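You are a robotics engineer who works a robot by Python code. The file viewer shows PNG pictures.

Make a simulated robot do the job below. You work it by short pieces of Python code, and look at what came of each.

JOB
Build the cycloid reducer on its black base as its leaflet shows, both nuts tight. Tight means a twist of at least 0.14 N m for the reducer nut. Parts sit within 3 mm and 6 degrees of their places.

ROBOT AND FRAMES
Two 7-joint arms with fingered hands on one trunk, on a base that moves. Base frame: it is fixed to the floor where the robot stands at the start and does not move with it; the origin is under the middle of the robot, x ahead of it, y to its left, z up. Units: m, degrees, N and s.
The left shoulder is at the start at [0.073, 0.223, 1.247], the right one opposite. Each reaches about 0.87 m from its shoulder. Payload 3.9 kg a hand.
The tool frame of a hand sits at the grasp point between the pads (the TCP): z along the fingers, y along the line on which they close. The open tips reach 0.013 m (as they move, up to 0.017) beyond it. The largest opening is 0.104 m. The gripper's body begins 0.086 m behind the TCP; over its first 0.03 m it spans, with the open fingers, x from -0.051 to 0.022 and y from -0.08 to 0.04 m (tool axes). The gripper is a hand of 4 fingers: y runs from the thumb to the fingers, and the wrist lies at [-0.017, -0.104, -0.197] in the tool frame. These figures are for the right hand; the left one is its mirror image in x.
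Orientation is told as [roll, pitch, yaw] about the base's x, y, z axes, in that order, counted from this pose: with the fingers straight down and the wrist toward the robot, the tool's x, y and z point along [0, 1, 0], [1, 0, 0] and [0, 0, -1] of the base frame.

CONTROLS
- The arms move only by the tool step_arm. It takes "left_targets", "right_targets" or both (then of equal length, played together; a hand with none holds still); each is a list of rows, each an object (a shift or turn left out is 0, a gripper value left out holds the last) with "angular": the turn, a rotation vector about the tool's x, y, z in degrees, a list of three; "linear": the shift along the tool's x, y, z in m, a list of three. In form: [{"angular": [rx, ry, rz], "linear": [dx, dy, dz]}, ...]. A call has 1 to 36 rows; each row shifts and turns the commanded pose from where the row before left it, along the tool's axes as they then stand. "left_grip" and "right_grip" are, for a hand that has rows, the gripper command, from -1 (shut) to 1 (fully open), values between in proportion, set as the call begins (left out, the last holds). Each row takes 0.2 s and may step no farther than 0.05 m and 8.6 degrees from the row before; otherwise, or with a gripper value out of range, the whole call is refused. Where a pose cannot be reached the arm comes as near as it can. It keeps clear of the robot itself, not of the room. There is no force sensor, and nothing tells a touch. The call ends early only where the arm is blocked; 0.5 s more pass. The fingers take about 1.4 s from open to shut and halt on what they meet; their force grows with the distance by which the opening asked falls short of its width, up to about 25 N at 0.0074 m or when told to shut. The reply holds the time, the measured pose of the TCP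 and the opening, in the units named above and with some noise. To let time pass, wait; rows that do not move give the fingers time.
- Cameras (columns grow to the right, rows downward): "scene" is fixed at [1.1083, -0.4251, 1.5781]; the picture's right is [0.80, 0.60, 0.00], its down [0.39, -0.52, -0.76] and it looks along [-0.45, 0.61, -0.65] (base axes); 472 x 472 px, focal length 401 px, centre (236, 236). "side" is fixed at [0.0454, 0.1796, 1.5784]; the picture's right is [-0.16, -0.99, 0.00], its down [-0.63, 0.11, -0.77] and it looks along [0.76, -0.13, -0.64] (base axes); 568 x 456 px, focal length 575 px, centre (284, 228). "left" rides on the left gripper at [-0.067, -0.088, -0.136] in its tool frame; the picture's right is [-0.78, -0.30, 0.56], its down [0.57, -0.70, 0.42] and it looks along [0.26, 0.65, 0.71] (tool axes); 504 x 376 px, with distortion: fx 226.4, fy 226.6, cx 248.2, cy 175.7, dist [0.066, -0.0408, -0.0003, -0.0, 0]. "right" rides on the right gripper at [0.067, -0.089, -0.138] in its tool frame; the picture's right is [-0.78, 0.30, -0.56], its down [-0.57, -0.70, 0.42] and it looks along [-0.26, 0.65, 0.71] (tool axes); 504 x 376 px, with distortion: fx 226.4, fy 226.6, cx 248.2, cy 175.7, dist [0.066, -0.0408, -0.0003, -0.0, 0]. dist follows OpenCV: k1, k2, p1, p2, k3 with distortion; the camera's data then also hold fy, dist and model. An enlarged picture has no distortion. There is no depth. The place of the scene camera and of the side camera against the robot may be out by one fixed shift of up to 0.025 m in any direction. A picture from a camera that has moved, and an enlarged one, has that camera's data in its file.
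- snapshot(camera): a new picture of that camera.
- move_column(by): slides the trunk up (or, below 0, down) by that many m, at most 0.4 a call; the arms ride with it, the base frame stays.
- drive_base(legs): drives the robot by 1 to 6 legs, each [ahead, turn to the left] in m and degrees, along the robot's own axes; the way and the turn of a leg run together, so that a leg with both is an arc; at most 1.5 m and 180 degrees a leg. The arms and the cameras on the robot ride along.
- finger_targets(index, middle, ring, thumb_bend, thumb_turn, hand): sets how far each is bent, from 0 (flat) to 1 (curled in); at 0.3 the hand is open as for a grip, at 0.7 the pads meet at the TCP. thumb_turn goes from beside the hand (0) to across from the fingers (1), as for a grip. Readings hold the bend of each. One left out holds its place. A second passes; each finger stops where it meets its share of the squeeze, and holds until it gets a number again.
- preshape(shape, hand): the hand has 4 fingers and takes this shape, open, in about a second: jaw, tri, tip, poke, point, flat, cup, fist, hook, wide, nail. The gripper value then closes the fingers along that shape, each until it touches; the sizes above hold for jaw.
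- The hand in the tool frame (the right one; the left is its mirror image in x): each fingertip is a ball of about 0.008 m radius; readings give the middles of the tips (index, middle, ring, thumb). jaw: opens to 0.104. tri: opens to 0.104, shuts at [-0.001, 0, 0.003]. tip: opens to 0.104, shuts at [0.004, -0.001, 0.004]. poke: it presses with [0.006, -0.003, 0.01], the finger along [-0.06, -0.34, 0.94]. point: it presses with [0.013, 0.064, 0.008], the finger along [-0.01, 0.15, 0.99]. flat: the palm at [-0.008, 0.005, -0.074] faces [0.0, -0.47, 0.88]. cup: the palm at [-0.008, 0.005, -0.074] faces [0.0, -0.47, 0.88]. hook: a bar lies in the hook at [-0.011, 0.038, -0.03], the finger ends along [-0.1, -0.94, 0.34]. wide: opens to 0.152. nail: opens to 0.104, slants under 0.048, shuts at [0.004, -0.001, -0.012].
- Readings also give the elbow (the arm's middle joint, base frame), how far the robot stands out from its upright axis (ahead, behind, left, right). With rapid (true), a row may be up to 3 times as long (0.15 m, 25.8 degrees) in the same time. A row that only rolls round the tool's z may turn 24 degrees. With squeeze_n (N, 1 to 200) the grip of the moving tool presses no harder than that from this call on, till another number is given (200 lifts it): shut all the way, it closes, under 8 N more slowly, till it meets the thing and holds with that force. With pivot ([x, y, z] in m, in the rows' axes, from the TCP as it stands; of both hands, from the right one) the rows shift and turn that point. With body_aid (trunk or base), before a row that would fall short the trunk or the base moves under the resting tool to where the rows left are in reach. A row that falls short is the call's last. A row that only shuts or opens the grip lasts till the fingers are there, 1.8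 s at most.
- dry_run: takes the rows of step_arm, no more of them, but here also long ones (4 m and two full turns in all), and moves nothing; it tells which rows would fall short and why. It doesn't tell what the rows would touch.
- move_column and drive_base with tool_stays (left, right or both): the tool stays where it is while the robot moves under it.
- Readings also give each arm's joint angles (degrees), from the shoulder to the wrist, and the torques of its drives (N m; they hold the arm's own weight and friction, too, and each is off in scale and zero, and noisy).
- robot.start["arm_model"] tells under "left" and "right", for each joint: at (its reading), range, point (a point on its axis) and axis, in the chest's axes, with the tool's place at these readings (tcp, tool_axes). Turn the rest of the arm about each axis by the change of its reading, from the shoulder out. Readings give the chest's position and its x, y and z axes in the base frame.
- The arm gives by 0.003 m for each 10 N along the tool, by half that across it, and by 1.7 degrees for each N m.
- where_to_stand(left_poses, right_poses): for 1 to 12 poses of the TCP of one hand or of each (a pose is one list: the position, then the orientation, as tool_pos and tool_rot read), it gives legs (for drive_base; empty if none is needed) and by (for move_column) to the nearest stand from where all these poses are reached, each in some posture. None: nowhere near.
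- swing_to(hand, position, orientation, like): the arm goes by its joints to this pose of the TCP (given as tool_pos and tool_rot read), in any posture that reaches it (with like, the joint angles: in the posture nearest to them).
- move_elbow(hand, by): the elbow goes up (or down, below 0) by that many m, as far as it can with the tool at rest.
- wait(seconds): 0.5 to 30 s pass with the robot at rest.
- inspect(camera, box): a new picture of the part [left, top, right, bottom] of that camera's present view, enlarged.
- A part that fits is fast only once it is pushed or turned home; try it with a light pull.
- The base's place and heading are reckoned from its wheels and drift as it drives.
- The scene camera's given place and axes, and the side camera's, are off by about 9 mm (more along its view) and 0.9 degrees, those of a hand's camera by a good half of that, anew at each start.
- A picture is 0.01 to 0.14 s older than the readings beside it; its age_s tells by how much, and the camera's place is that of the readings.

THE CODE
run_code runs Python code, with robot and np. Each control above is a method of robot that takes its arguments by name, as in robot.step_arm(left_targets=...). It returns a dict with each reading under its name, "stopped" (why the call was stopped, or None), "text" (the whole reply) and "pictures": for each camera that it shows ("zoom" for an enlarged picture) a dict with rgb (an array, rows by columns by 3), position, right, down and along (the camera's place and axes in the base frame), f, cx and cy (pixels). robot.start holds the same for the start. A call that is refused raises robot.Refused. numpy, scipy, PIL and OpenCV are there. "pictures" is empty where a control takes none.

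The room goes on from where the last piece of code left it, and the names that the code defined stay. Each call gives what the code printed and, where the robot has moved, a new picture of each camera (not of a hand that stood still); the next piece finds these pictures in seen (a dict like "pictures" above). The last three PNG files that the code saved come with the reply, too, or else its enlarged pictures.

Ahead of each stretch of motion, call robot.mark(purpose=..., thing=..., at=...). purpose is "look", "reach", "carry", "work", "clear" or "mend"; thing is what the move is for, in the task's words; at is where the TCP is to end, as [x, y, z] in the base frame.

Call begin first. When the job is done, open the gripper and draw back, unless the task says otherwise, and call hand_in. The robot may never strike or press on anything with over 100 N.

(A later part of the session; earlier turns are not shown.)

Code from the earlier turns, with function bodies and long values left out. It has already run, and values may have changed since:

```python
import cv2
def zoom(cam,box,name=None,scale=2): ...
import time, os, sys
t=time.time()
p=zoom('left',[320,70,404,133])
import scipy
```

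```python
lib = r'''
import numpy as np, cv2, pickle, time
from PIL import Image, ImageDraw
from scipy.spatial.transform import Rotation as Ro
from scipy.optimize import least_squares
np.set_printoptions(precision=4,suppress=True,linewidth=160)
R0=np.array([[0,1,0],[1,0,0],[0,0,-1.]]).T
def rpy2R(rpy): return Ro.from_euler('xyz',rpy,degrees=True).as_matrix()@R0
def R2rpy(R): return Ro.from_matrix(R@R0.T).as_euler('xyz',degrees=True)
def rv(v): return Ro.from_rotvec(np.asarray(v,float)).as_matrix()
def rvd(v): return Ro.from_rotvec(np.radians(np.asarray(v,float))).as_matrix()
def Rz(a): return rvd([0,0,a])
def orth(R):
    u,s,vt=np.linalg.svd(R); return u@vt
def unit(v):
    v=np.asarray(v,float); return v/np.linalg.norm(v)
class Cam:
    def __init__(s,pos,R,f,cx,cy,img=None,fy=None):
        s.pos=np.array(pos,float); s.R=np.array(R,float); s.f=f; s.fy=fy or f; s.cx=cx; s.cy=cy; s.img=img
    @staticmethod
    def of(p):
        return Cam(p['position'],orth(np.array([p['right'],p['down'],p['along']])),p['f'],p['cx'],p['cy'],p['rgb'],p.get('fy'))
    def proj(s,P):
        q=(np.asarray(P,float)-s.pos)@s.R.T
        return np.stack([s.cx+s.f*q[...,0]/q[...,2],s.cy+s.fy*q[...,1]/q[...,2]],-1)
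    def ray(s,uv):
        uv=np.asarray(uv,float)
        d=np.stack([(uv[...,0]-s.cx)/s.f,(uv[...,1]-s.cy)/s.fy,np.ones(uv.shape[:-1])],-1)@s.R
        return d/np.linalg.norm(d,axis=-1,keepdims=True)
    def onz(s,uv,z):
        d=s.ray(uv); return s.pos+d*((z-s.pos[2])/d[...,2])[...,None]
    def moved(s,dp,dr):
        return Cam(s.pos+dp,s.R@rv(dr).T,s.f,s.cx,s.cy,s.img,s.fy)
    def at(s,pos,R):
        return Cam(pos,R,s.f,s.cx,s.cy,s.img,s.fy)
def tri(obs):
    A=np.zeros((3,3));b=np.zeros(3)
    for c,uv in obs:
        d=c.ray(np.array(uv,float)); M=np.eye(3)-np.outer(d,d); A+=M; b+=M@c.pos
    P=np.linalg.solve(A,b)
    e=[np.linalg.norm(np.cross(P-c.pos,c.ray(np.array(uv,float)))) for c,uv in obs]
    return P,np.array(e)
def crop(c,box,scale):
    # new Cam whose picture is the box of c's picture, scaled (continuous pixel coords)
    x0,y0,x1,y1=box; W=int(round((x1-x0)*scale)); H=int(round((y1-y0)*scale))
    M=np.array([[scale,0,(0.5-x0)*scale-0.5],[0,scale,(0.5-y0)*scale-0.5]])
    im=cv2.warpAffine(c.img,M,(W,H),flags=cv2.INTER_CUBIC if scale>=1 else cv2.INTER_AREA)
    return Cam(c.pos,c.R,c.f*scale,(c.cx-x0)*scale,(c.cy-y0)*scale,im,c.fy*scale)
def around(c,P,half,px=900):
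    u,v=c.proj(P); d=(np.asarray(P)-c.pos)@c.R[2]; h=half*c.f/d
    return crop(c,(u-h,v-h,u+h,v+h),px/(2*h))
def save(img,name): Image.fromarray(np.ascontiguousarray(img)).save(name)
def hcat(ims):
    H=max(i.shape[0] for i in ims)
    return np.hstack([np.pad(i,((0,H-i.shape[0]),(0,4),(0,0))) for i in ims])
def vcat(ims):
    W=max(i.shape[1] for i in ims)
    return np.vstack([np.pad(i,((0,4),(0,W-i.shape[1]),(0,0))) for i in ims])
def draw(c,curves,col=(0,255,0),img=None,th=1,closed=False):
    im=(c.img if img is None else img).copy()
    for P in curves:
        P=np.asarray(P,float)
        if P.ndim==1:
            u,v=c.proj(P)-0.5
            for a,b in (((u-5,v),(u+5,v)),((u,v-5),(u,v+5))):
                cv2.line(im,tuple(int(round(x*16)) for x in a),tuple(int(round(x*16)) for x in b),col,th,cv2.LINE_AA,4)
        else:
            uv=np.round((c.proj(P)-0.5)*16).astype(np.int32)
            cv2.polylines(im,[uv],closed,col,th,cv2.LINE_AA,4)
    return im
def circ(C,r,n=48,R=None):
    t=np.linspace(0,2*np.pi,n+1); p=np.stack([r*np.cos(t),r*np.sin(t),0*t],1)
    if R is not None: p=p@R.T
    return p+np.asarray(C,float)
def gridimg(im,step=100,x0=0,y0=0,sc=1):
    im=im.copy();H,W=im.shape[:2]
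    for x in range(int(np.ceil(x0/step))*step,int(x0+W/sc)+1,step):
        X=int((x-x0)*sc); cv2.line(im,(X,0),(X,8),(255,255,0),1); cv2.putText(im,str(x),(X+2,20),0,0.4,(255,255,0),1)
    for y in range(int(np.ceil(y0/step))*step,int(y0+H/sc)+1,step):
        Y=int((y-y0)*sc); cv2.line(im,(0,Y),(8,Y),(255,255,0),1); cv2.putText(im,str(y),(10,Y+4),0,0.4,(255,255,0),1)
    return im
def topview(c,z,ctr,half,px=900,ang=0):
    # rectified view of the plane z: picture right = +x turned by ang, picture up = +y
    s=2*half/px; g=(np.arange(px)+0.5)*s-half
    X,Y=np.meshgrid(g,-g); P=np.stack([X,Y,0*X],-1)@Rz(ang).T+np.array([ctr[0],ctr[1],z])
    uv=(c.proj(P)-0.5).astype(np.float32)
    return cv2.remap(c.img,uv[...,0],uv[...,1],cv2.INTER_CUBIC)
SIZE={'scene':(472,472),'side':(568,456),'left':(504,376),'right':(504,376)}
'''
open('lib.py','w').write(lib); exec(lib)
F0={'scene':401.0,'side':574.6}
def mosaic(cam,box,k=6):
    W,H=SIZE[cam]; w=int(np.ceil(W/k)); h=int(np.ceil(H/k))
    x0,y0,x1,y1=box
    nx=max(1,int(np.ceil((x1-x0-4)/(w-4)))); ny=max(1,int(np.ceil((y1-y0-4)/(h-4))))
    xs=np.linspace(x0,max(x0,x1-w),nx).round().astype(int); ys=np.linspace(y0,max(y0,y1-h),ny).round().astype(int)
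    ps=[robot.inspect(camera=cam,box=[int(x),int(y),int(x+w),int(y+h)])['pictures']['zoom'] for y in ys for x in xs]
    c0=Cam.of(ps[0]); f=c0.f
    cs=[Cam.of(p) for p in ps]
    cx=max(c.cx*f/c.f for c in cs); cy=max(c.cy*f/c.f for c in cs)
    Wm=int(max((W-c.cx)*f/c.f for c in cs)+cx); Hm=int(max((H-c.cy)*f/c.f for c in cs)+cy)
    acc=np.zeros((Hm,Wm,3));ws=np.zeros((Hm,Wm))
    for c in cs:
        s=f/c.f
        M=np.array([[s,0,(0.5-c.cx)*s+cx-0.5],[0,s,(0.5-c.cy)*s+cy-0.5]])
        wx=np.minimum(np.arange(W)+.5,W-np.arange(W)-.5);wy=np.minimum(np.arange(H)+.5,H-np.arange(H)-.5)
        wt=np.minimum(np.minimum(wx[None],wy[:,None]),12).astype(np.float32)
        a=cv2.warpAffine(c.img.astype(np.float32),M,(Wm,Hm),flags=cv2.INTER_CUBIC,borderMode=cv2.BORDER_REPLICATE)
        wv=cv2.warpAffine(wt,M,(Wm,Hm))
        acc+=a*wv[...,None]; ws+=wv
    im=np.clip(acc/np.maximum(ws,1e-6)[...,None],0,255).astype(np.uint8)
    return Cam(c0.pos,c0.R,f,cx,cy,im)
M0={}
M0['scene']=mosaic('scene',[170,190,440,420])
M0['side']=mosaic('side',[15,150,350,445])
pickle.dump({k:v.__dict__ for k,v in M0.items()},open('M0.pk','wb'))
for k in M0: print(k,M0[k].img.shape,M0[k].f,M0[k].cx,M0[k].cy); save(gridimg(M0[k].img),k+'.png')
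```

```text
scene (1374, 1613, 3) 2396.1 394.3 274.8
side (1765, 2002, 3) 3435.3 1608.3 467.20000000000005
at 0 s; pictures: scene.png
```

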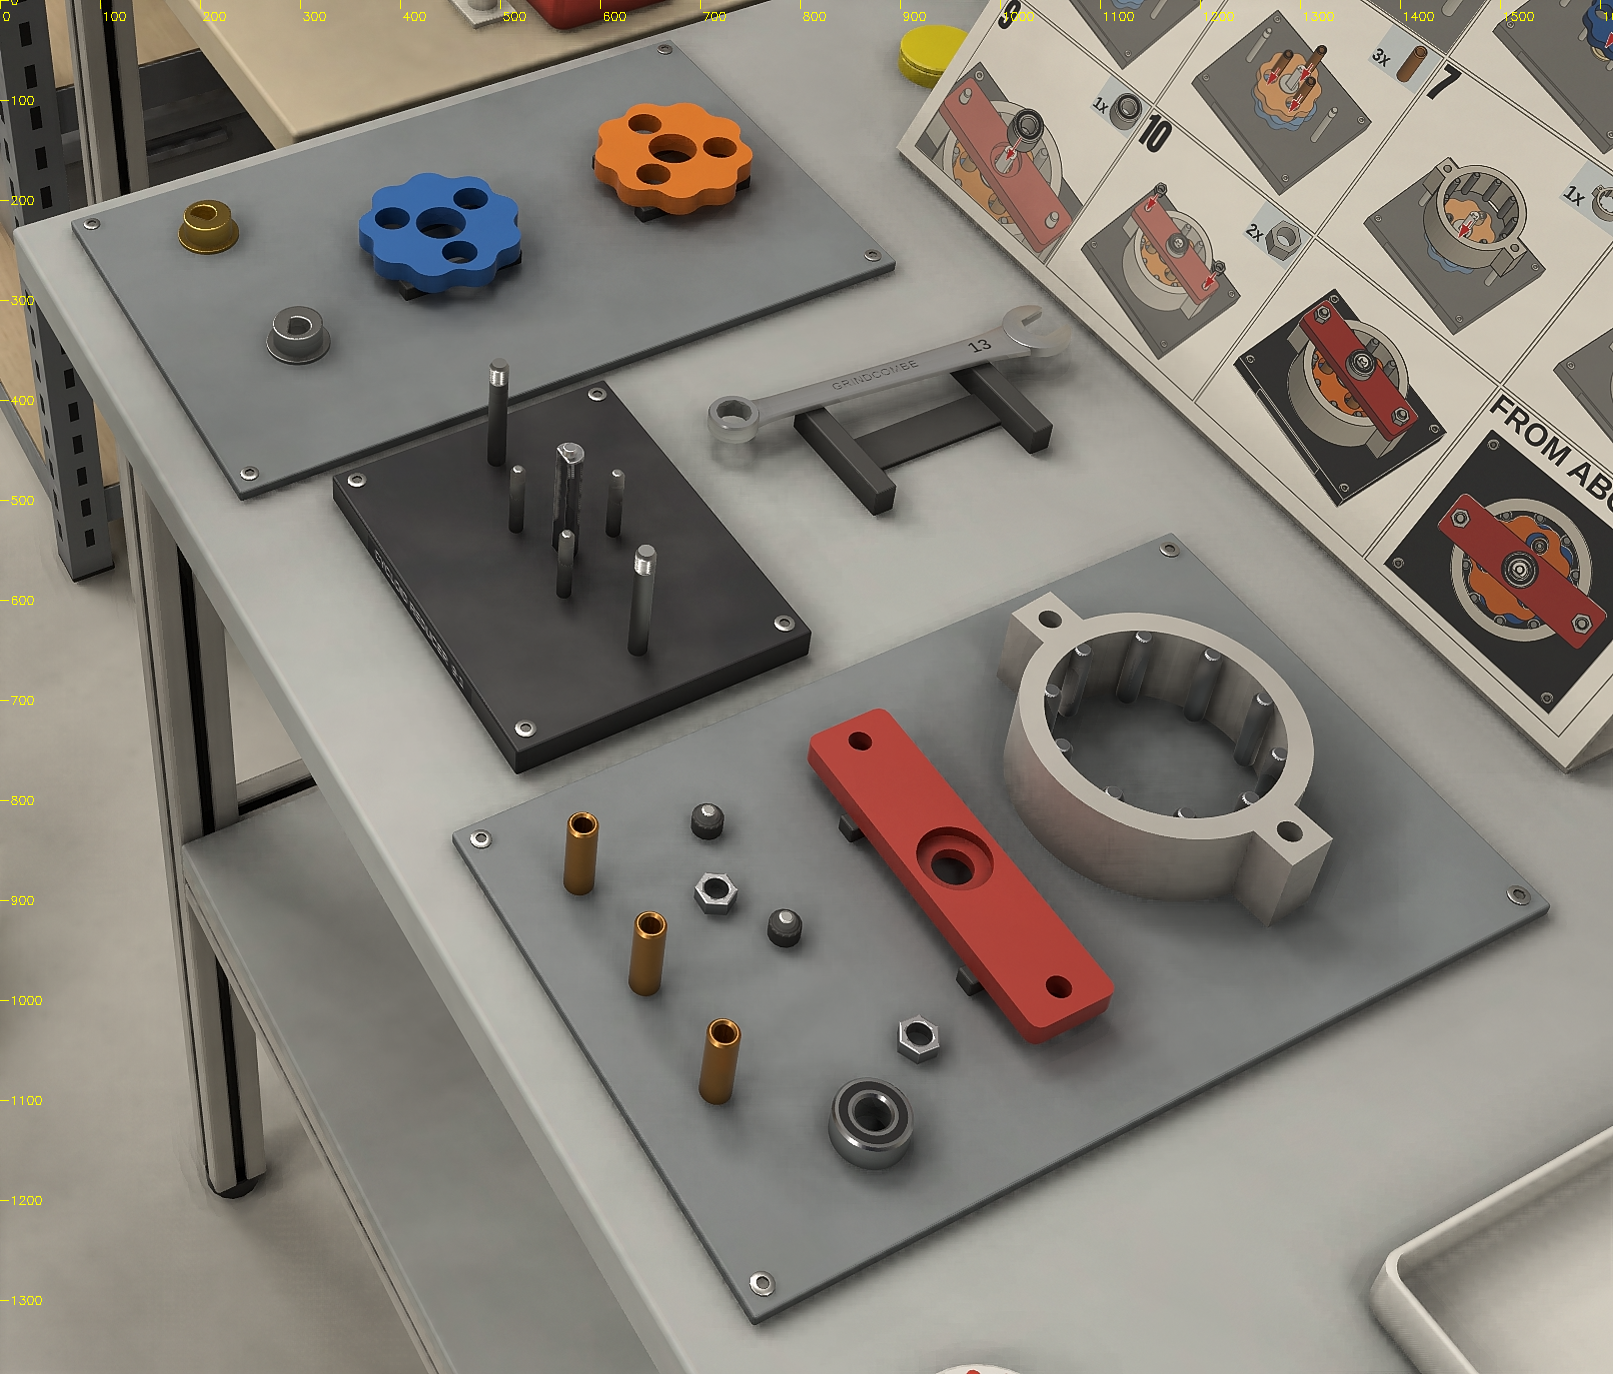

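```python
save(gridimg(M0['side'].img[:, :1980])[::1,::1],'side_m.png')
Image.open('side_m.png').convert('RGB').save('side_m.jpg',quality=90); os.remove('side_m.png')
M0['left']=mosaic('left',[265,5,470,245])
M0['right']=mosaic('right',[0,5,250,170])
pickle.dump({k:v.__dict__ for k,v in M0.items()},open('M0.pk','wb'))
for k in ['left','right']: print(k,M0[k].img.shape,M0[k].f,M0[k].cx,M0[k].cy); save(gridimg(M0[k].img),k+'.png')
```

```text
left (1456, 1249, 3) 1385.4 -99.5612945936006 1035.2220590461773
right (919, 1390, 3) 1240.3 1379.7 948.8
at 0 s; pictures: left.png, right.png
```

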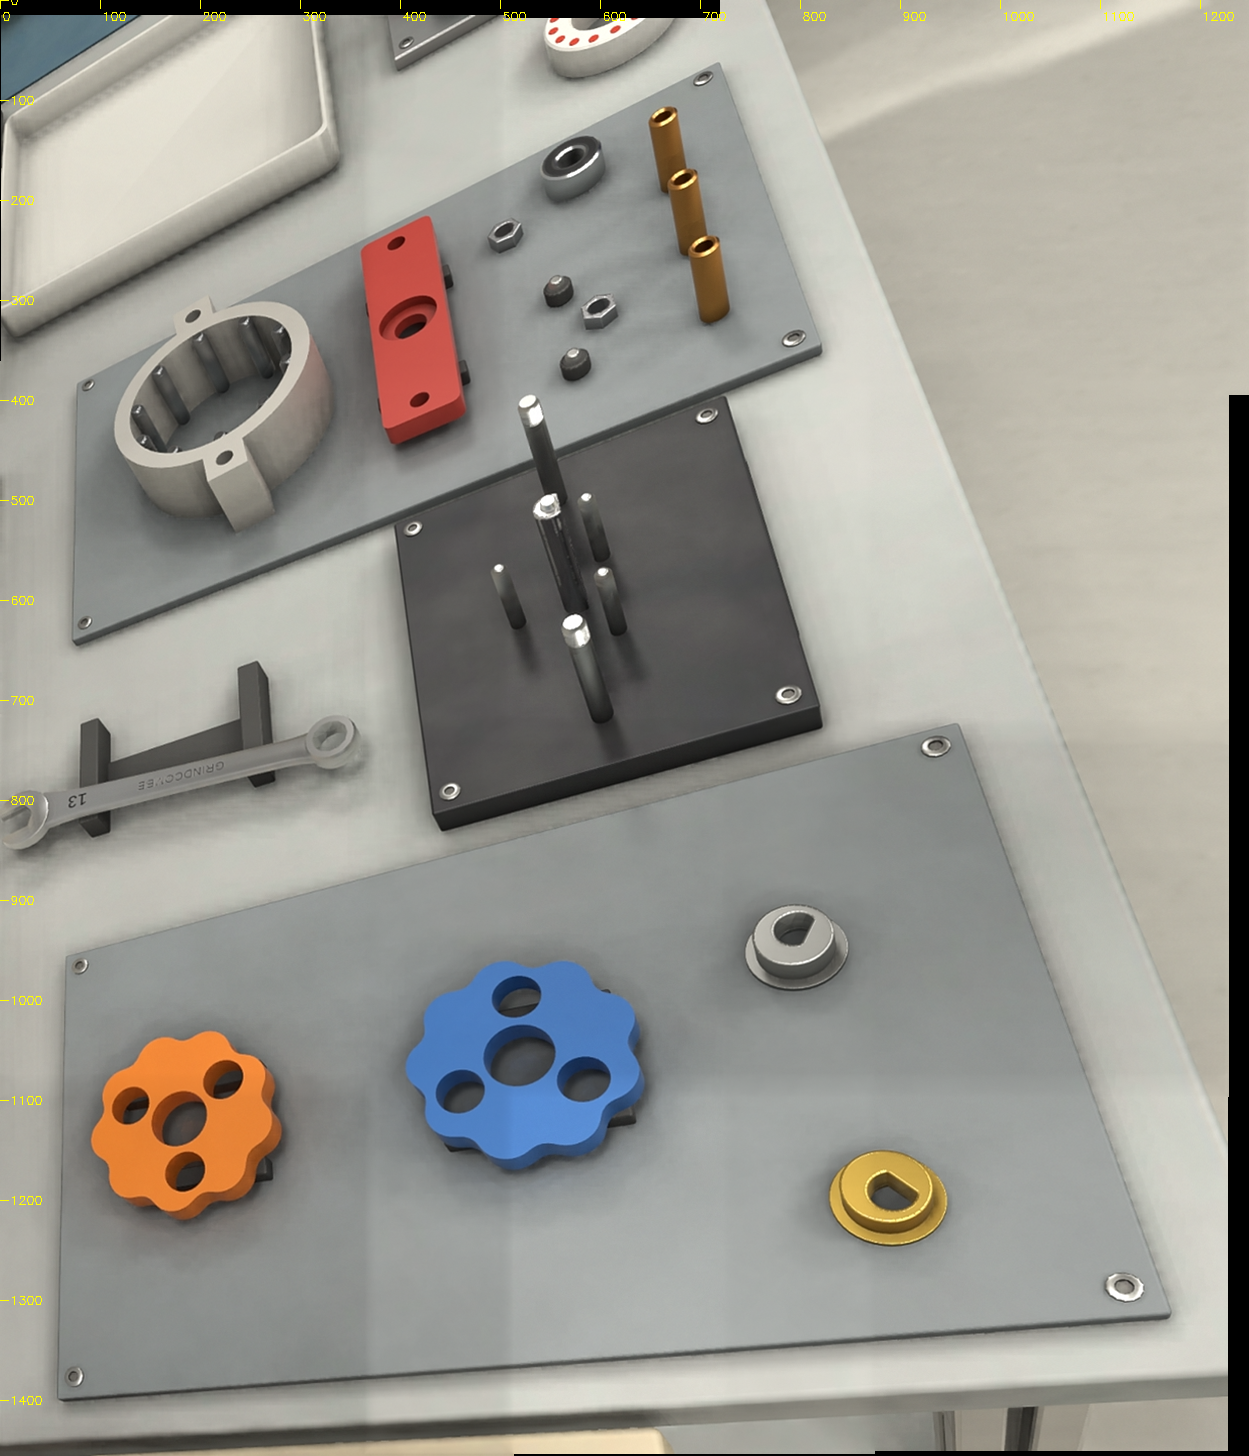

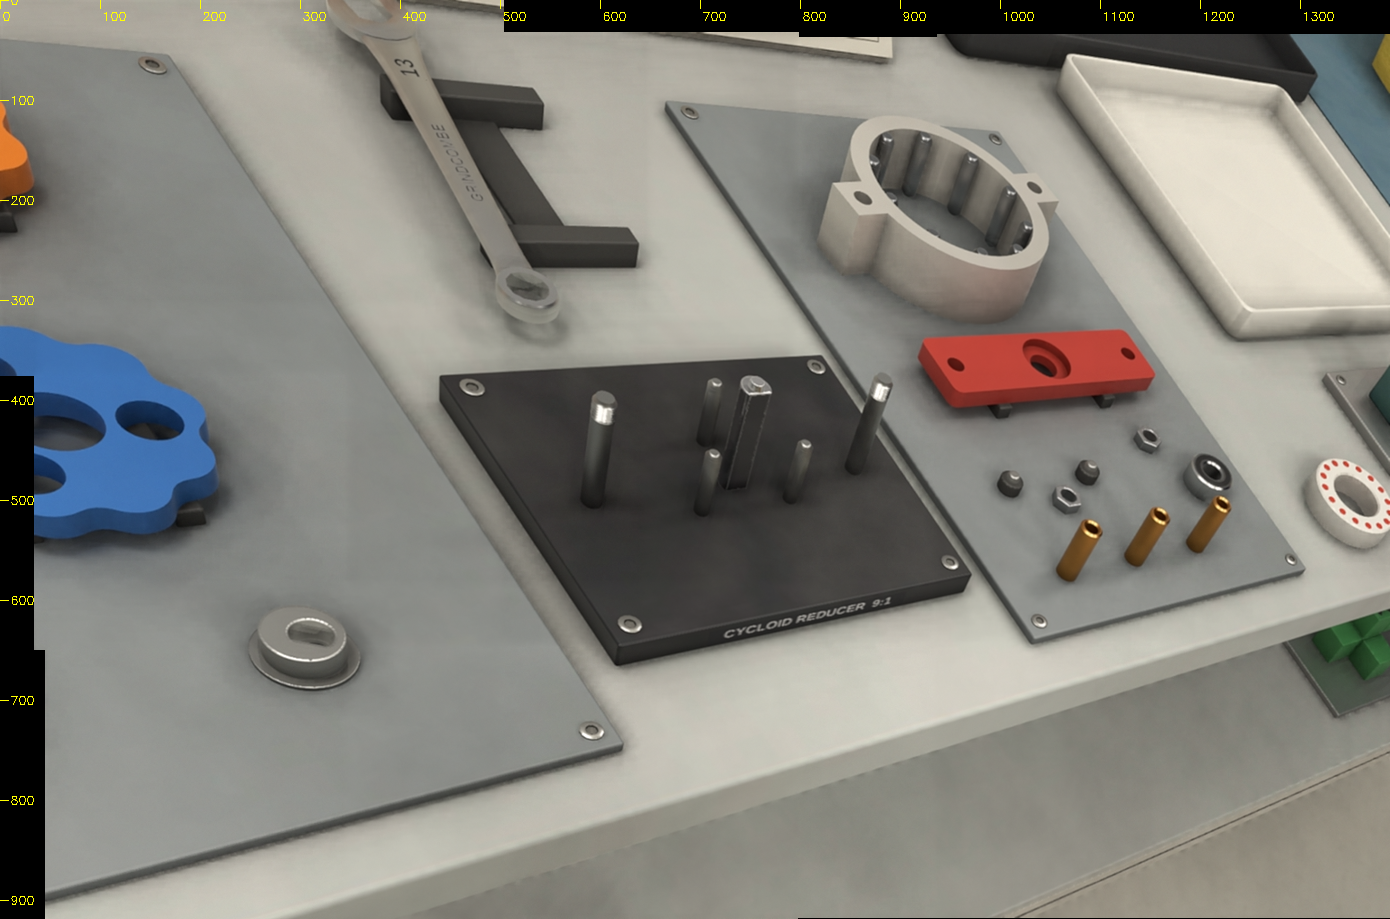

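View /workdir/runs/start0/side_m.jpg

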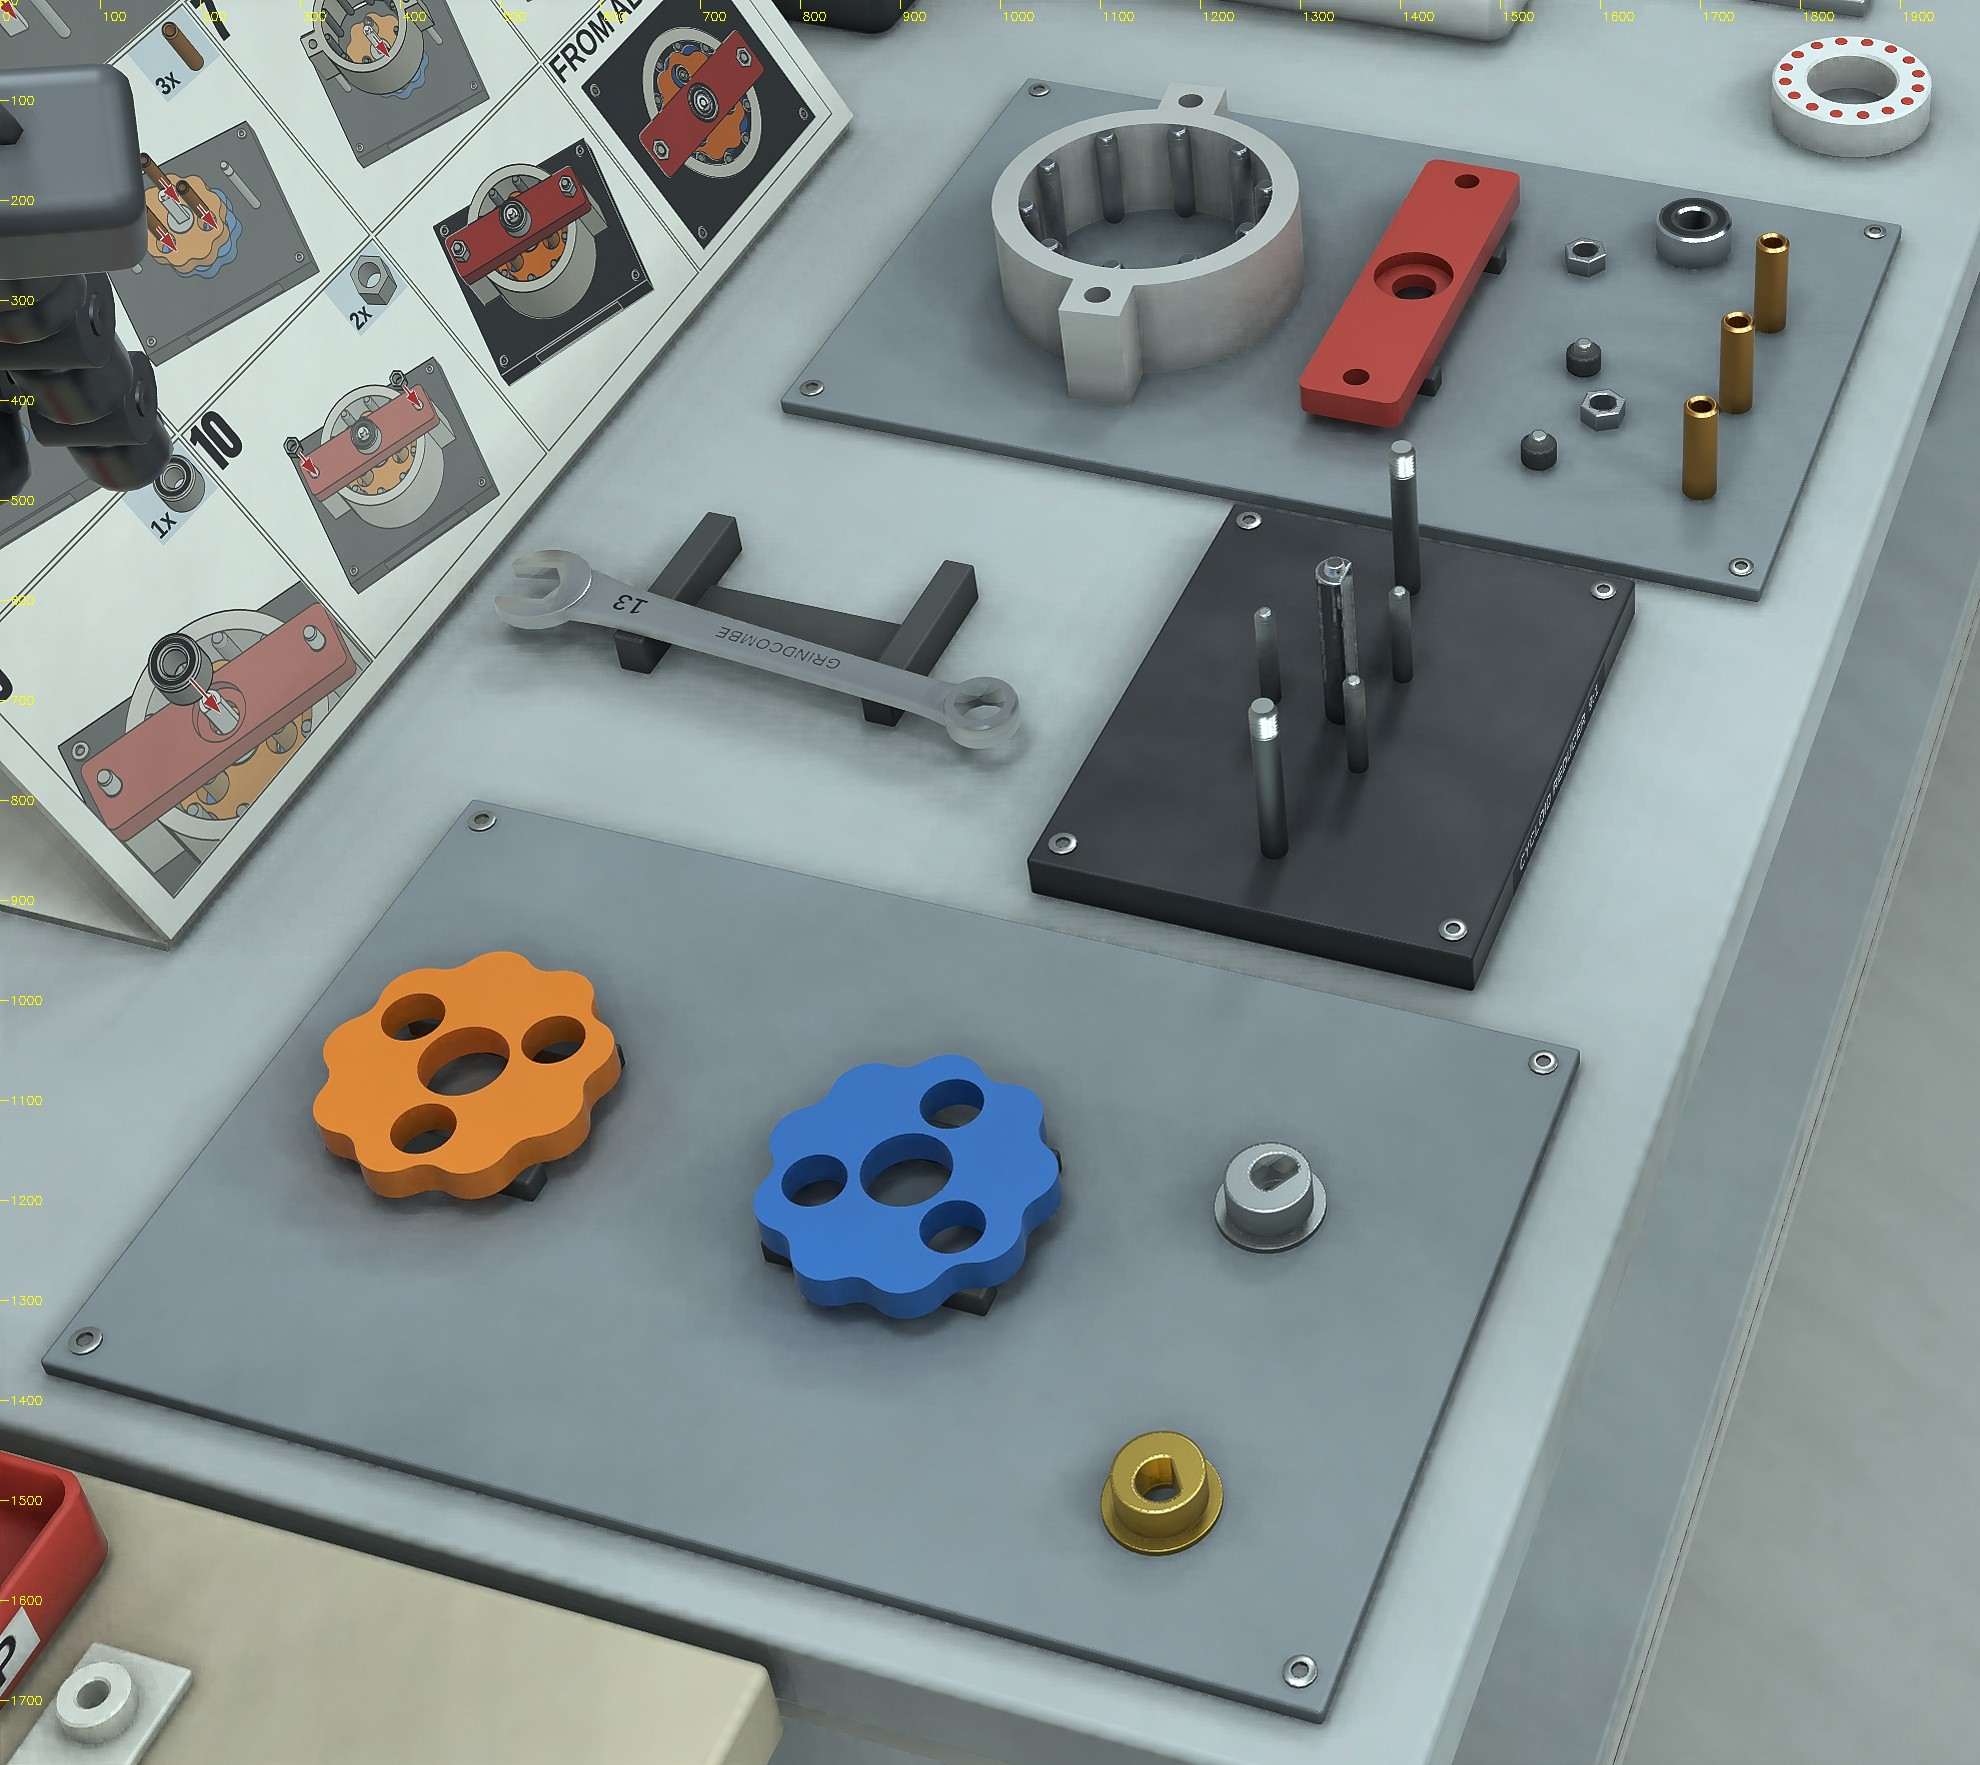

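```python
OB={
'scene':dict(A1=(92,223),A2=(249,472),A3=(873,255),A4=(664,49),B1=(357,480),B2=(525,728),B3=(784,623),B4=(597,394),C1=(480,838),C2=(762,1283),C3=(1518,894),C4=(1169,549),P1=(518,469),P2=(567,534),P3=(618,473),S1=(499,364),S2=(646,551),SH=(570,449)),
'side':dict(A1=(1300,1670),A2=(1543,1062),A3=(482,820),A4=(86,1340),B1=(1453,929),B2=(1603,590),B3=(1249,520),B4=(1062,843),C1=(1741,566),C2=(1875,231),C3=(1038,90),C4=(811,387),P1=(1354,680),P2=(1399,591),P3=(1265,611),S1=(1262,705),S2=(1401,446),SH=(1335,565)),
'left':dict(A1=(1124,1286),A2=(936,745),A3=(80,965),A4=(74,1376),B1=(789,694),B2=(707,415),B3=(413,528),B4=(450,791),C1=(794,338),C2=(703,78),C3=(88,384),C4=(84,622),P1=(603,572),P2=(586,497),P3=(499,568),S1=(573,622),S2=(528,402),SH=(547,501)),
'right':dict(A2=(591,730),A3=(152,65),B1=(630,624),B2=(950,562),B3=(816,366),B4=(472,387),C1=(1039,621),C2=(1291,559),C3=(995,138),C4=(690,112),P1=(713,454),P2=(805,444),P3=(715,382),S1=(604,398),S2=(883,378),SH=(757,383))}
names=list(OB['scene'])
for n in names:
    P,e=tri([(M0[c],OB[c][n]) for c in ['scene','side']]); P2,e2=tri([(M0[c],OB[c][n]) for c in ['left','right']]) if n in OB['right'] else (None,None)
    print(n,P,e,P2,e2)
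rows=[]
for c in OB:
    row=[]
    for n in names:
        if n in OB[c]:
            u,v=OB[c][n]; im=crop(M0[c],(u-20,v-20,u+20,v+20),4).img.copy(); cv2.circle(im,(80*4-2,80*4-2),8,(0,255,0),-1,cv2.LINE_AA,2)
        else: im=np.zeros((160,160,3),np.uint8)
        row.append(im)
    rows.append((hcat(row[:9]),hcat(row[9:])))
save(vcat([r[0] for r in rows]+[r[1] for r in rows]),'a.png')
```

```text
A1 [0.4771 0.1817 0.8652] [0.0029 0.0029] None None
A2 [0.6416 0.0991 0.8679] [0.0012 0.0012] [0.6473 0.082  0.8492] [0. 0.]
A3 [0.7817 0.3849 0.8644] [0.0011 0.0011] [0.7842 0.3676 0.8549] [0.0001 0.0001]
A4 [0.6164 0.4684 0.8623] [0.0004 0.0004] None None
B1 [0.6852 0.1168 0.8757] [0.0006 0.0006] [0.6916 0.1001 0.8577] [0.0006 0.0006]
B2 [0.813  0.0528 0.877 ] [0.0006 0.0006] [0.8265 0.0344 0.8566] [0.0021 0.0021]
B3 [0.864  0.1559 0.8759] [0.0013 0.0013] [0.8754 0.1397 0.8595] [0.002 0.002]
B4 [0.7357 0.2204 0.8746] [0.0005 0.0005] [0.7409 0.2045 0.8604] [0.0007 0.0007]
C1 [0.8249 0.0074 0.8698] [0.0006 0.0006] [ 0.8406 -0.0127  0.8472] [0.002 0.002]
C2 [ 0.9883 -0.0737  0.8703] [0.002 0.002] [ 1.0143 -0.0978  0.8465] [0.0037 0.0037]
C3 [1.1298 0.2109 0.8659] [0.003 0.003] [1.1475 0.1938 0.8527] [0.0026 0.0026]
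C4 [0.9655 0.2924 0.8659] [0.0024 0.0024] [0.977  0.2767 0.8524] [0.0016 0.0016]
P1 [0.7524 0.1344 0.909 ] [0.0003 0.0003] [0.7595 0.1186 0.8926] [0.0012 0.0012]
P2 [0.7871 0.1172 0.9092] [0.0006 0.0006] [0.7959 0.101  0.8924] [0.0016 0.0016]
P3 [0.785  0.1563 0.909 ] [0.0006 0.0006] [0.7919 0.1408 0.8937] [0.0015 0.0015]
S1 [0.7243 0.1612 0.9299] [0.0006 0.0006] [0.7291 0.1461 0.9154] [0.001 0.001]
S2 [0.8256 0.1105 0.931 ] [0.0013 0.0013] [0.8351 0.0946 0.9148] [0.0022 0.0022]
SH [0.7749 0.1358 0.9326] [0.0007 0.0007] [0.7828 0.1202 0.9171] [0.0015 0.0015]
at 0 s; pictures: a.png
```

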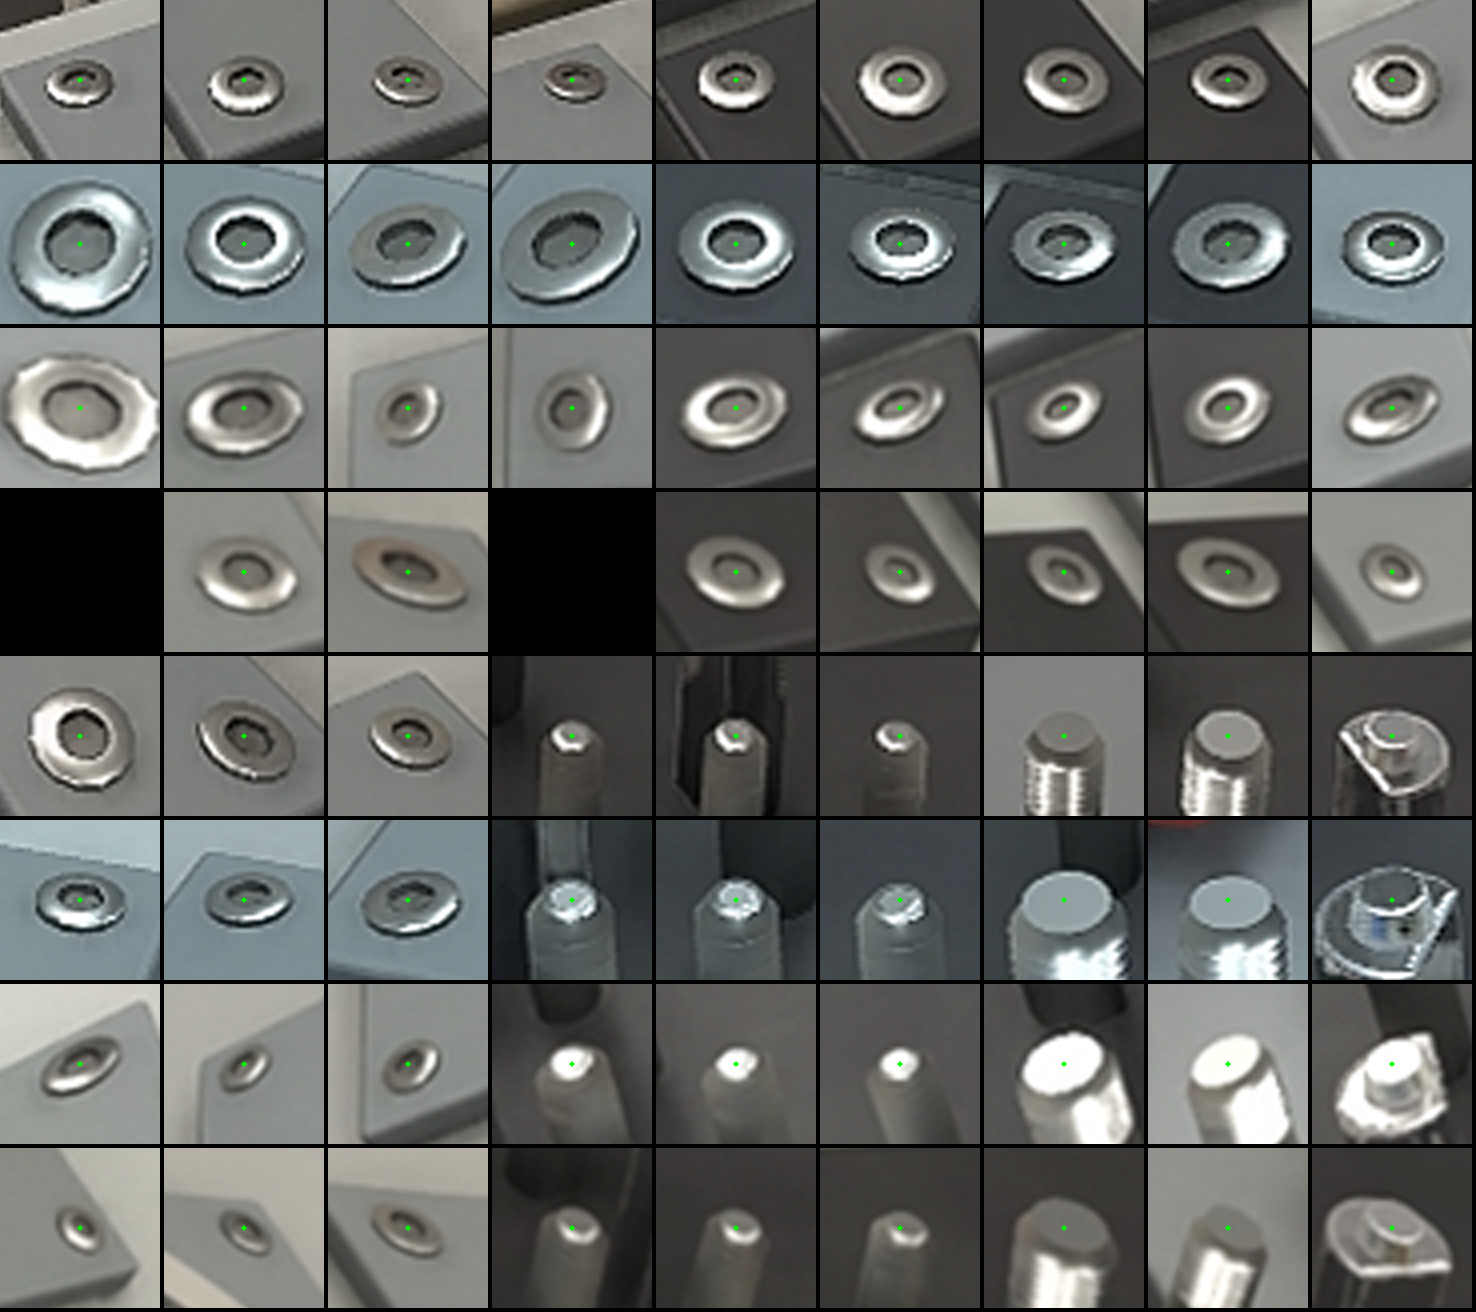

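```python
# small hand corrections read from the enlarged patches (pixels)
fix={'scene':dict(A2=(0.5,0),A3=(0.2,-0.2),A4=(0.7,0),B4=(0.3,0),C1=(0.4,-0.1),C2=(0.7,-0.5),C3=(0.5,-0.2),C4=(0.2,-0.4),P1=(0,-0.5),P2=(-0.2,-0.6),P3=(-0.4,-0.4),S1=(0.3,-0.7),S2=(0,-0.4),SH=(-0.3,-1.5)),
'side':dict(A1=(0,-0.4),A2=(0.4,-0.5),A3=(-0.3,-0.6),A4=(-1,-1),B1=(0.2,-0.7),B2=(0.4,-1),B3=(0.3,-0.7),B4=(0.4,-0.7),C1=(0.2,-0.6),C2=(0.2,-1),C3=(0.7,-1.3),C4=(0.4,-1.4),P1=(0,-0.8),P2=(0.2,-0.8),P3=(0.3,-0.4),S1=(0.8,0),S2=(0.2,0.2),SH=(0.3,-2)),
'left':dict(A1=(0.5,0.4),A2=(0,0),B1=(-0.5,-0.3),B2=(-0.3,-0.4),C2=(0.5,-0.3),C3=(0.3,-0.4),SH=(0,-0.7)),
'right':dict(A3=(0.5,-0.4),B3=(0.4,-0.1),C3=(0.4,0),P1=(0.6,-0.9),P2=(0.9,-1),P3=(1.2,-0.3),S1=(0.4,-0.7),SH=(0.2,-1.2))}
for c in fix:
    for n,d in fix[c].items(): OB[c][n]=tuple(np.array(OB[c][n])+d)
cams=list(OB)
P0=np.array([tri([(M0[c],OB[c][n]) for c in cams if n in OB[c]])[0] for n in names])
groups=[['A1','A2','A3','A4','C1','C2','C3','C4'],['B1','B2','B3','B4'],['P1','P2','P3'],['S1','S2']]
def unpack(x):
    return x[:24].reshape(4,6),x[24:27],x[27:].reshape(-1,3)
def res(x,show=False):
    d,sh,P=unpack(x); r=[]
    for i,c in enumerate(cams):
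        C=M0[c].moved(d[i,:3]+(sh if i<2 else 0),d[i,3:])
        e=np.array([C.proj(P[names.index(n)])-OB[c][n] for n in OB[c]])
        if show: print(c,np.sqrt((e**2).mean()),np.abs(e).max())
        r+=list(e.ravel()/0.4)
        s=1 if i<2 else 0.55
        r+=list(d[i,:3]/(0.0055*s))+list(d[i,3:]/np.radians(0.55*s))
    r+=list(sh/0.012)
    for g in groups:
        z=np.array([P[names.index(n),2] for n in g]); r+=list((z-z.mean())/0.0001)
    return np.array(r)
s=least_squares(res,np.r_[np.zeros(27),P0.ravel()],x_scale=0.001)
res(s.x,True); d,sh,P=unpack(s.x); print(d[:,:3],np.degrees(d[:,3:]),sh)
PT=dict(zip(names,P))
for n in names: print(n,PT[n])
D=lambda a,b:np.linalg.norm(PT[a]-PT[b])*1000
for a,b in ['A1 A2'.split(),'A3 A4'.split(),'A2 A3'.split(),'A1 A4'.split(),'B1 B2'.split(),'B3 B4'.split(),'B2 B3'.split(),'B1 B4'.split(),'C1 C2'.split(),'C3 C4'.split(),'C2 C3'.split(),'C1 C4'.split(),'S1 S2'.split(),'P1 P2'.split(),'P2 P3'.split(),'P1 P3'.split()]:
    v=PT[b]-PT[a]; print(a,b,round(D(a,b),2),round(np.degrees(np.arctan2(v[1],v[0])),2))
```

```text
scene 0.22858054133025324 0.5510401157313254
side 0.28691408433448606 0.6304456039670185
left 0.33304423253174853 0.8213407100273571
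right 0.2804495673846344 0.6231505375243387
[[ 0.0017 -0.0024  0.0078]
 [-0.0009  0.0002 -0.0102]
 [-0.0031 -0.0021  0.0068]
 [ 0.0029  0.0028 -0.0061]] [[-0.0642  0.3618  0.7032]
 [-0.1949 -0.3874 -0.4791]
 [-0.1471  0.2903 -0.1625]
 [ 0.613   0.25   -0.039 ]] [ 0.0037 -0.0103 -0.0113]
A1 [0.4715 0.1633 0.8653]
A2 [0.6356 0.0823 0.8653]
A3 [0.7739 0.3623 0.8652]
A4 [0.6097 0.4432 0.8652]
B1 [0.6789 0.0998 0.873 ]
B2 [0.8073 0.0364 0.8731]
B3 [0.8575 0.1381 0.8731]
B4 [0.7289 0.2016 0.8731]
C1 [ 0.8195 -0.0085  0.8652]
C2 [ 0.9838 -0.0895  0.8652]
C3 [1.1218 0.1907 0.8653]
C4 [0.9577 0.2717 0.8652]
P1 [0.7457 0.1175 0.9058]
P2 [0.7805 0.1004 0.9057]
P3 [0.7781 0.139  0.9058]
S1 [0.7173 0.1441 0.9267]
S2 [0.8189 0.0941 0.9267]
SH [0.7682 0.119  0.9295]
A1 A2 182.98 -26.27
A3 A4 183.04 153.77
A2 A3 312.35 63.72
A1 A4 312.22 63.73
B1 B2 143.17 -26.25
B3 B4 143.38 153.72
B2 B3 113.39 63.72
B1 B4 113.46 63.82
C1 C2 183.24 -26.23
C3 C4 182.93 153.73
C2 C3 312.31 63.79
C1 C4 312.43 63.73
S1 S2 113.25 -26.22
P1 P2 38.84 -26.13
P2 P3 38.68 93.63
P1 P3 38.9 33.55
at 0 s; pictures: none, as the robot has not moved
```

```python
# table frame: origin on the shaft axis at the height of the base's screw tops (for now)
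sc=1.0053; ang=-26.25
O=np.r_[np.mean([PT[n][:2] for n in ['B1','B2','B3','B4']],0),PT['B1'][2]]
RT=Rz(ang)
toT=lambda P:(np.asarray(P)-O)@RT*sc
CT={}
for i,c in enumerate(cams):
    C=M0[c].moved(d[i,:3]+(sh if i<2 else 0),d[i,3:]); CT[c]=C.at(toT(C.pos),C.R@RT)
    print(c,CT[c].pos)
LM={n:toT(PT[n]) for n in names}
for n in names: print(n,LM[n]*1000)
def T2(name,**uv):
    P,e=tri([(CT[c],p) for c,p in uv.items()]); print(name,np.round(P*1000,2),np.round(e*1000,2)); return P
T2('base top corner FL',scene=(333,478),side=(1474,958),left=(820,706),right=(614,647))
T2('base bottom corner FL',scene=(333.5,501),side=(1473,990),left=(822,727),right=(617,665))
T2('matA top corner FR',scene=(240,495),side=(1580,1050),left=(958,723),right=(623,743))
T2('brass hole',scene=(203,212),side=(1157,1478),left=(891,1191))
T2('steel hole',scene=(301,324),side=(1274,1172),left=(794,929),right=(311,632))
T2('blue',scene=(440,222),side=(906,1170),left=(520,1055))
T2('orange',scene=(672,149),side=(464,1060),left=(179,1118))
T2('sl1',scene=(583,824),side=(1701,406),left=(704,245),right=(1092,527))
T2('sl2',scene=(651,923),side=(1738,321),left=(683,178),right=(1160,515))
T2('sl3',scene=(723,1031),side=(1773,242),left=(664,116),right=(1222,503))
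T2('nut1',scene=(716,886),side=(1603,403),left=(598,305),right=(1068,495))
T2('nut2',scene=(919,1033),side=(1586,250),left=(505,230),right=(1149,436))
T2('bearing',scene=(873,1111),side=(1694,217),left=(572,157),right=(1211,471))
T2('peg1',scene=(708,810),side=(1539,434),left=(573,354),right=(1012,477))
T2('peg2',scene=(786,916),side=(1584,342),left=(557,281),right=(1089,465))
T2('bar h1',scene=(860,741),side=(1356,376),left=(420,399),right=(956,364))
T2('bar h2',scene=(1059,987),side=(1467,181),left=(396,242),right=(1128,353))
T2('ring h1',scene=(1050,619),side=(1097,294),left=(224,457),right=(863,197))
T2('ring h2',scene=(1290,831),side=(1191,100),left=(193,316),right=(1035,188))
print(CT['scene'].onz(np.array([[20,232.],[690,1370]]),-0.012),CT['side'].onz(np.array([[1440,1760.],[1930,200]]),-0.012))
print('leaflet foot',CT['scene'].onz(np.array([[898,157.],[1565,768]]),-0.012))
```

```text
scene [ 0.5591 -0.3484  0.7053]
side [-0.6716 -0.2745  0.6875]
left [-0.4231 -0.0265  0.4678]
right [-0.2727 -0.3483  0.4471]
A1 [-287.1747  -91.9792   -7.776 ]
A2 [-103.2262  -92.0533   -7.8026]
A3 [-103.0539  221.9491   -7.884 ]
A4 [-287.0685  221.8953   -7.8285]
B1 [-71.9469 -57.0121   0.    ]
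B2 [ 71.985  -57.0133   0.0404]
B3 [72.051  56.9797  0.0815]
B4 [-72.089   57.0458   0.0292]
C1 [102.9225 -92.1062  -7.8436]
C2 [287.1375 -92.0498  -7.8415]
C3 [286.9109 221.9124  -7.7832]
C4 [103.016  221.9839  -7.8204]
P1 [-19.6407 -11.3321  32.9195]
P2 [ 19.4014 -11.2503  32.9004]
P3 [ 0.0293 22.4638 32.96  ]
S1 [-57.0164   0.0663  54.0117]
S2 [56.8343  0.1256 53.9941]
SH [-0.0023 -0.0029 56.814 ]
base top corner FL [-79.85 -64.63  -1.88] [0.57 0.86 0.43 1.47]
base bottom corner FL [-78.85 -64.51 -14.85] [0.45 0.11 0.08 0.51]
matA top corner FR [-95.17 -99.66  -9.99] [0.44 0.08 0.15 0.51]
brass hole [-257.32  -46.91    4.25] [0.3 0.3 0.1]
steel hole [-165.85  -40.24    3.77] [1.13 0.74 0.44 0.24]
blue [-195.47   44.81    9.46] [0.02 0.19 0.18]
orange [-195.01  168.92    9.1 ] [0.27 0.08 0.22]
sl1 [135.13 -69.97  25.8 ] [0.06 0.47 0.23 0.31]
sl2 [179.91 -70.02  25.89] [0.26 0.17 0.21 0.11]
sl3 [224.66 -70.19  25.94] [0.14 0.14 0.28 0.24]
nut1 [161.54 -30.42  -1.99] [0.21 0.52 0.56 0.14]
nut2 [240.37  -1.16  -2.47] [0.33 0.15 0.24 0.18]
bearing [259.65 -34.15   4.15] [0.41 0.47 0.59 0.49]
peg1 [134.64 -17.11   1.4 ] [0.13 0.72 0.27 1.05]
peg2 [184.44 -17.07   1.55] [0.33 0.71 0.39 0.96]
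bar h1 [138.15  45.     9.32] [0.06 0.11 0.06 0.12]
bar h2 [252.35  45.     9.4 ] [0.1  0.39 0.36 0.12]
ring h1 [133.53 130.77  27.41] [0.18 0.24 0.19 0.2 ]
ring h2 [246.92 143.43  27.33] [0.2  0.12 0.09 0.25]
[[-0.3012 -0.1231 -0.012 ]
 [ 0.2987 -0.1248 -0.012 ]] [[-0.2967 -0.1279 -0.012 ]
 [ 0.3161 -0.1054 -0.012 ]]
leaflet foot [[-0.1626  0.2792 -0.012 ]
 [ 0.2524  0.2826 -0.012 ]]
at 0 s; pictures: none, as the robot has not moved
```

```python
lib2=r'''
from scipy.ndimage import map_coordinates, gaussian_filter
def edges(c,P,T,w,sig=0.8,thr=4.0,near=0.5,_cache={}):
    key=(id(c.img),sig)
    if key not in _cache:
        if len(_cache)>12: _cache.clear()
        _cache[key]=(c.img,[gaussian_filter(c.img[...,k].astype(np.float32),sig) for k in range(3)])
    ch=_cache[key][1]
    uv=c.proj(P); t=c.proj(P+T*1e-4)-uv; t/=np.linalg.norm(t,axis=1,keepdims=True)+1e-12; n=np.stack([-t[:,1],t[:,0]],1)
    s=np.arange(-w,w+0.01,0.25)
    g=0
    for k in range(3):
        v=0
        for a in (-1,0,1):
            q=uv[:,None]+s[None,:,None]*n[:,None]+a*t[:,None]-0.5
            v=v+map_coordinates(ch[k],[q[...,1],q[...,0]],order=1,mode='nearest')/3
        g=g+np.gradient(v,0.25,axis=1)**2
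    g=np.sqrt(g/3)
    pk=np.zeros_like(g,bool); pk[:,1:-1]=(g[:,1:-1]>=g[:,:-2])&(g[:,1:-1]>g[:,2:])
    sc=np.where(pk,np.minimum(g,6*thr)*(1-near*np.abs(s)/w)+1e-3*g,0); j=sc.argmax(1); I=np.arange(len(P))
    ok=(g[I,j]>thr)&(sc[I,j]>0)
    # centroid of the peak
    off=np.zeros(len(P))
    for i in I[ok]:
        a=max(0,j[i]-4);b=min(len(s),j[i]+5); ww=np.maximum(g[i,a:b]-0.6*g[i,j[i]],0); off[i]=(ww*s[a:b]).sum()/ww.sum()
    H,W=c.img.shape[:2]; ok&=(uv[:,0]>w)&(uv[:,0]<W-w)&(uv[:,1]>w)&(uv[:,1]<H-w)
    return uv+off[:,None]*n,n,ok
def cv(P):
    P=np.asarray(P,float); T=np.gradient(P,axis=0); T/=np.linalg.norm(T,axis=1,keepdims=True)+1e-12
    return P,T
def seg(a,b,n=12):
    return np.linspace(np.asarray(a,float),np.asarray(b,float),n)
def fit(cams,model,p0,free,ws=(5,3,2),thr=4.0,prior=None,verbose=True,sig=0.8,masks=None):
    # model(p,cam)-> list of polylines (mm -> caller scales); p: dict
    p=dict(p0)
    def pts(p,c):
        L=[cv(q) for q in model(p,c)]; return np.vstack([l[0] for l in L]),np.vstack([l[1] for l in L])
    for w in ws:
        E=[]
        for k,c in enumerate(cams):
            P,T=pts(p,c); e=edges(c,P,T,w,sig=sig,thr=thr)
            if masks is not None and masks[k] is not None:
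                uv=c.proj(P).astype(int); H,W=masks[k].shape
                e=(e[0],e[1],e[2]&masks[k][np.clip(uv[:,1],0,H-1),np.clip(uv[:,0],0,W-1)])
            E.append(e)
        def res(x):
            q=dict(p); q.update(zip(free,x)); r=[]
            for c,(uv,n,ok) in zip(cams,E):
                r.append((((c.proj(pts(q,c)[0])-uv)*n).sum(1))[ok])
            if prior: r.append(np.array([(q[k]-p0[k])/s_ for k,s_ in prior.items()]))
            return np.concatenate(r)
        s=least_squares(res,[p[k] for k in free],loss='cauchy',f_scale=max(0.4,w/6),diff_step=None,x_scale=1.0)
        p.update(zip(free,s.x))
    r=s.fun
    if verbose: print({k:round(float(p[k]),2) for k in free},'n',[int(e[2].sum()) for e in E],'med',round(float(np.median(np.abs(r))),2),'in',round(float((np.abs(r)<0.8).mean()),2))
    return p
def show(cams,model,p,ctr,half,px=600,name='a.png',col=(0,255,0)):
    ims=[]
    for c in cams:
        z=around(c,ctr,half,px); im=z.img.copy()
        for P in model(p,c):
            for u,v in z.proj(np.asarray(P))-0.5: cv2.circle(im,(int(u*16),int(v*16)),14,col,-1,cv2.LINE_AA,4)
        ims.append(im)
    im=hcat(ims)
    if name: save(im,name)
    return im
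mm=1e-3
def arc(C,r,a0=0,a1=360,n=40,R=None):
    t=np.radians(np.linspace(a0,a1,n)); p=np.stack([r*np.cos(t),r*np.sin(t),0*t],1)
    if R is not None: p=p@R.T
    return p+np.asarray(C,float)
def az(c,C,R=None):
    d=c.pos-np.asarray(C)
    if R is not None: d=d@R
    return np.degrees(np.arctan2(d[1],d[0]))
def sil(c,C,r,z0,z1,n=10,R=None):
    R=np.eye(3) if R is None else R
    a=az(c,C,R); d=(c.pos-np.asarray(C))@R; b=np.degrees(np.arccos(min(1,r/np.hypot(d[0],d[1]))))
    return [seg([r*np.cos(t),r*np.sin(t),z0],[r*np.cos(t),r*np.sin(t),z1],n)@R.T+C for t in np.radians([a-b,a+b])]
'''
open('lib2.py','w').write(lib2); exec(lib2)
rows=[]
for C,h in [((-257.3,-45,4.2),18),((-165.8,-41,4),18),((0,0,53),18)]:
    rows.append(hcat([topview(CT[c],C[2]*mm,np.array(C)*mm,h*mm,450) for c in ['scene','side','left']]))
save(vcat(rows),'a.png')
rows=[]
for C,h in [((-195.3,45,9.3),45),((-195,169,9.3),45),((190,137,27.4),70)]:
    rows.append(hcat([topview(CT[c],C[2]*mm,np.array(C)*mm,h*mm,450) for c in ['scene','side','left']]))
save(vcat(rows),'b.png')
```

```text
at 0 s; pictures: a.png, b.png
```

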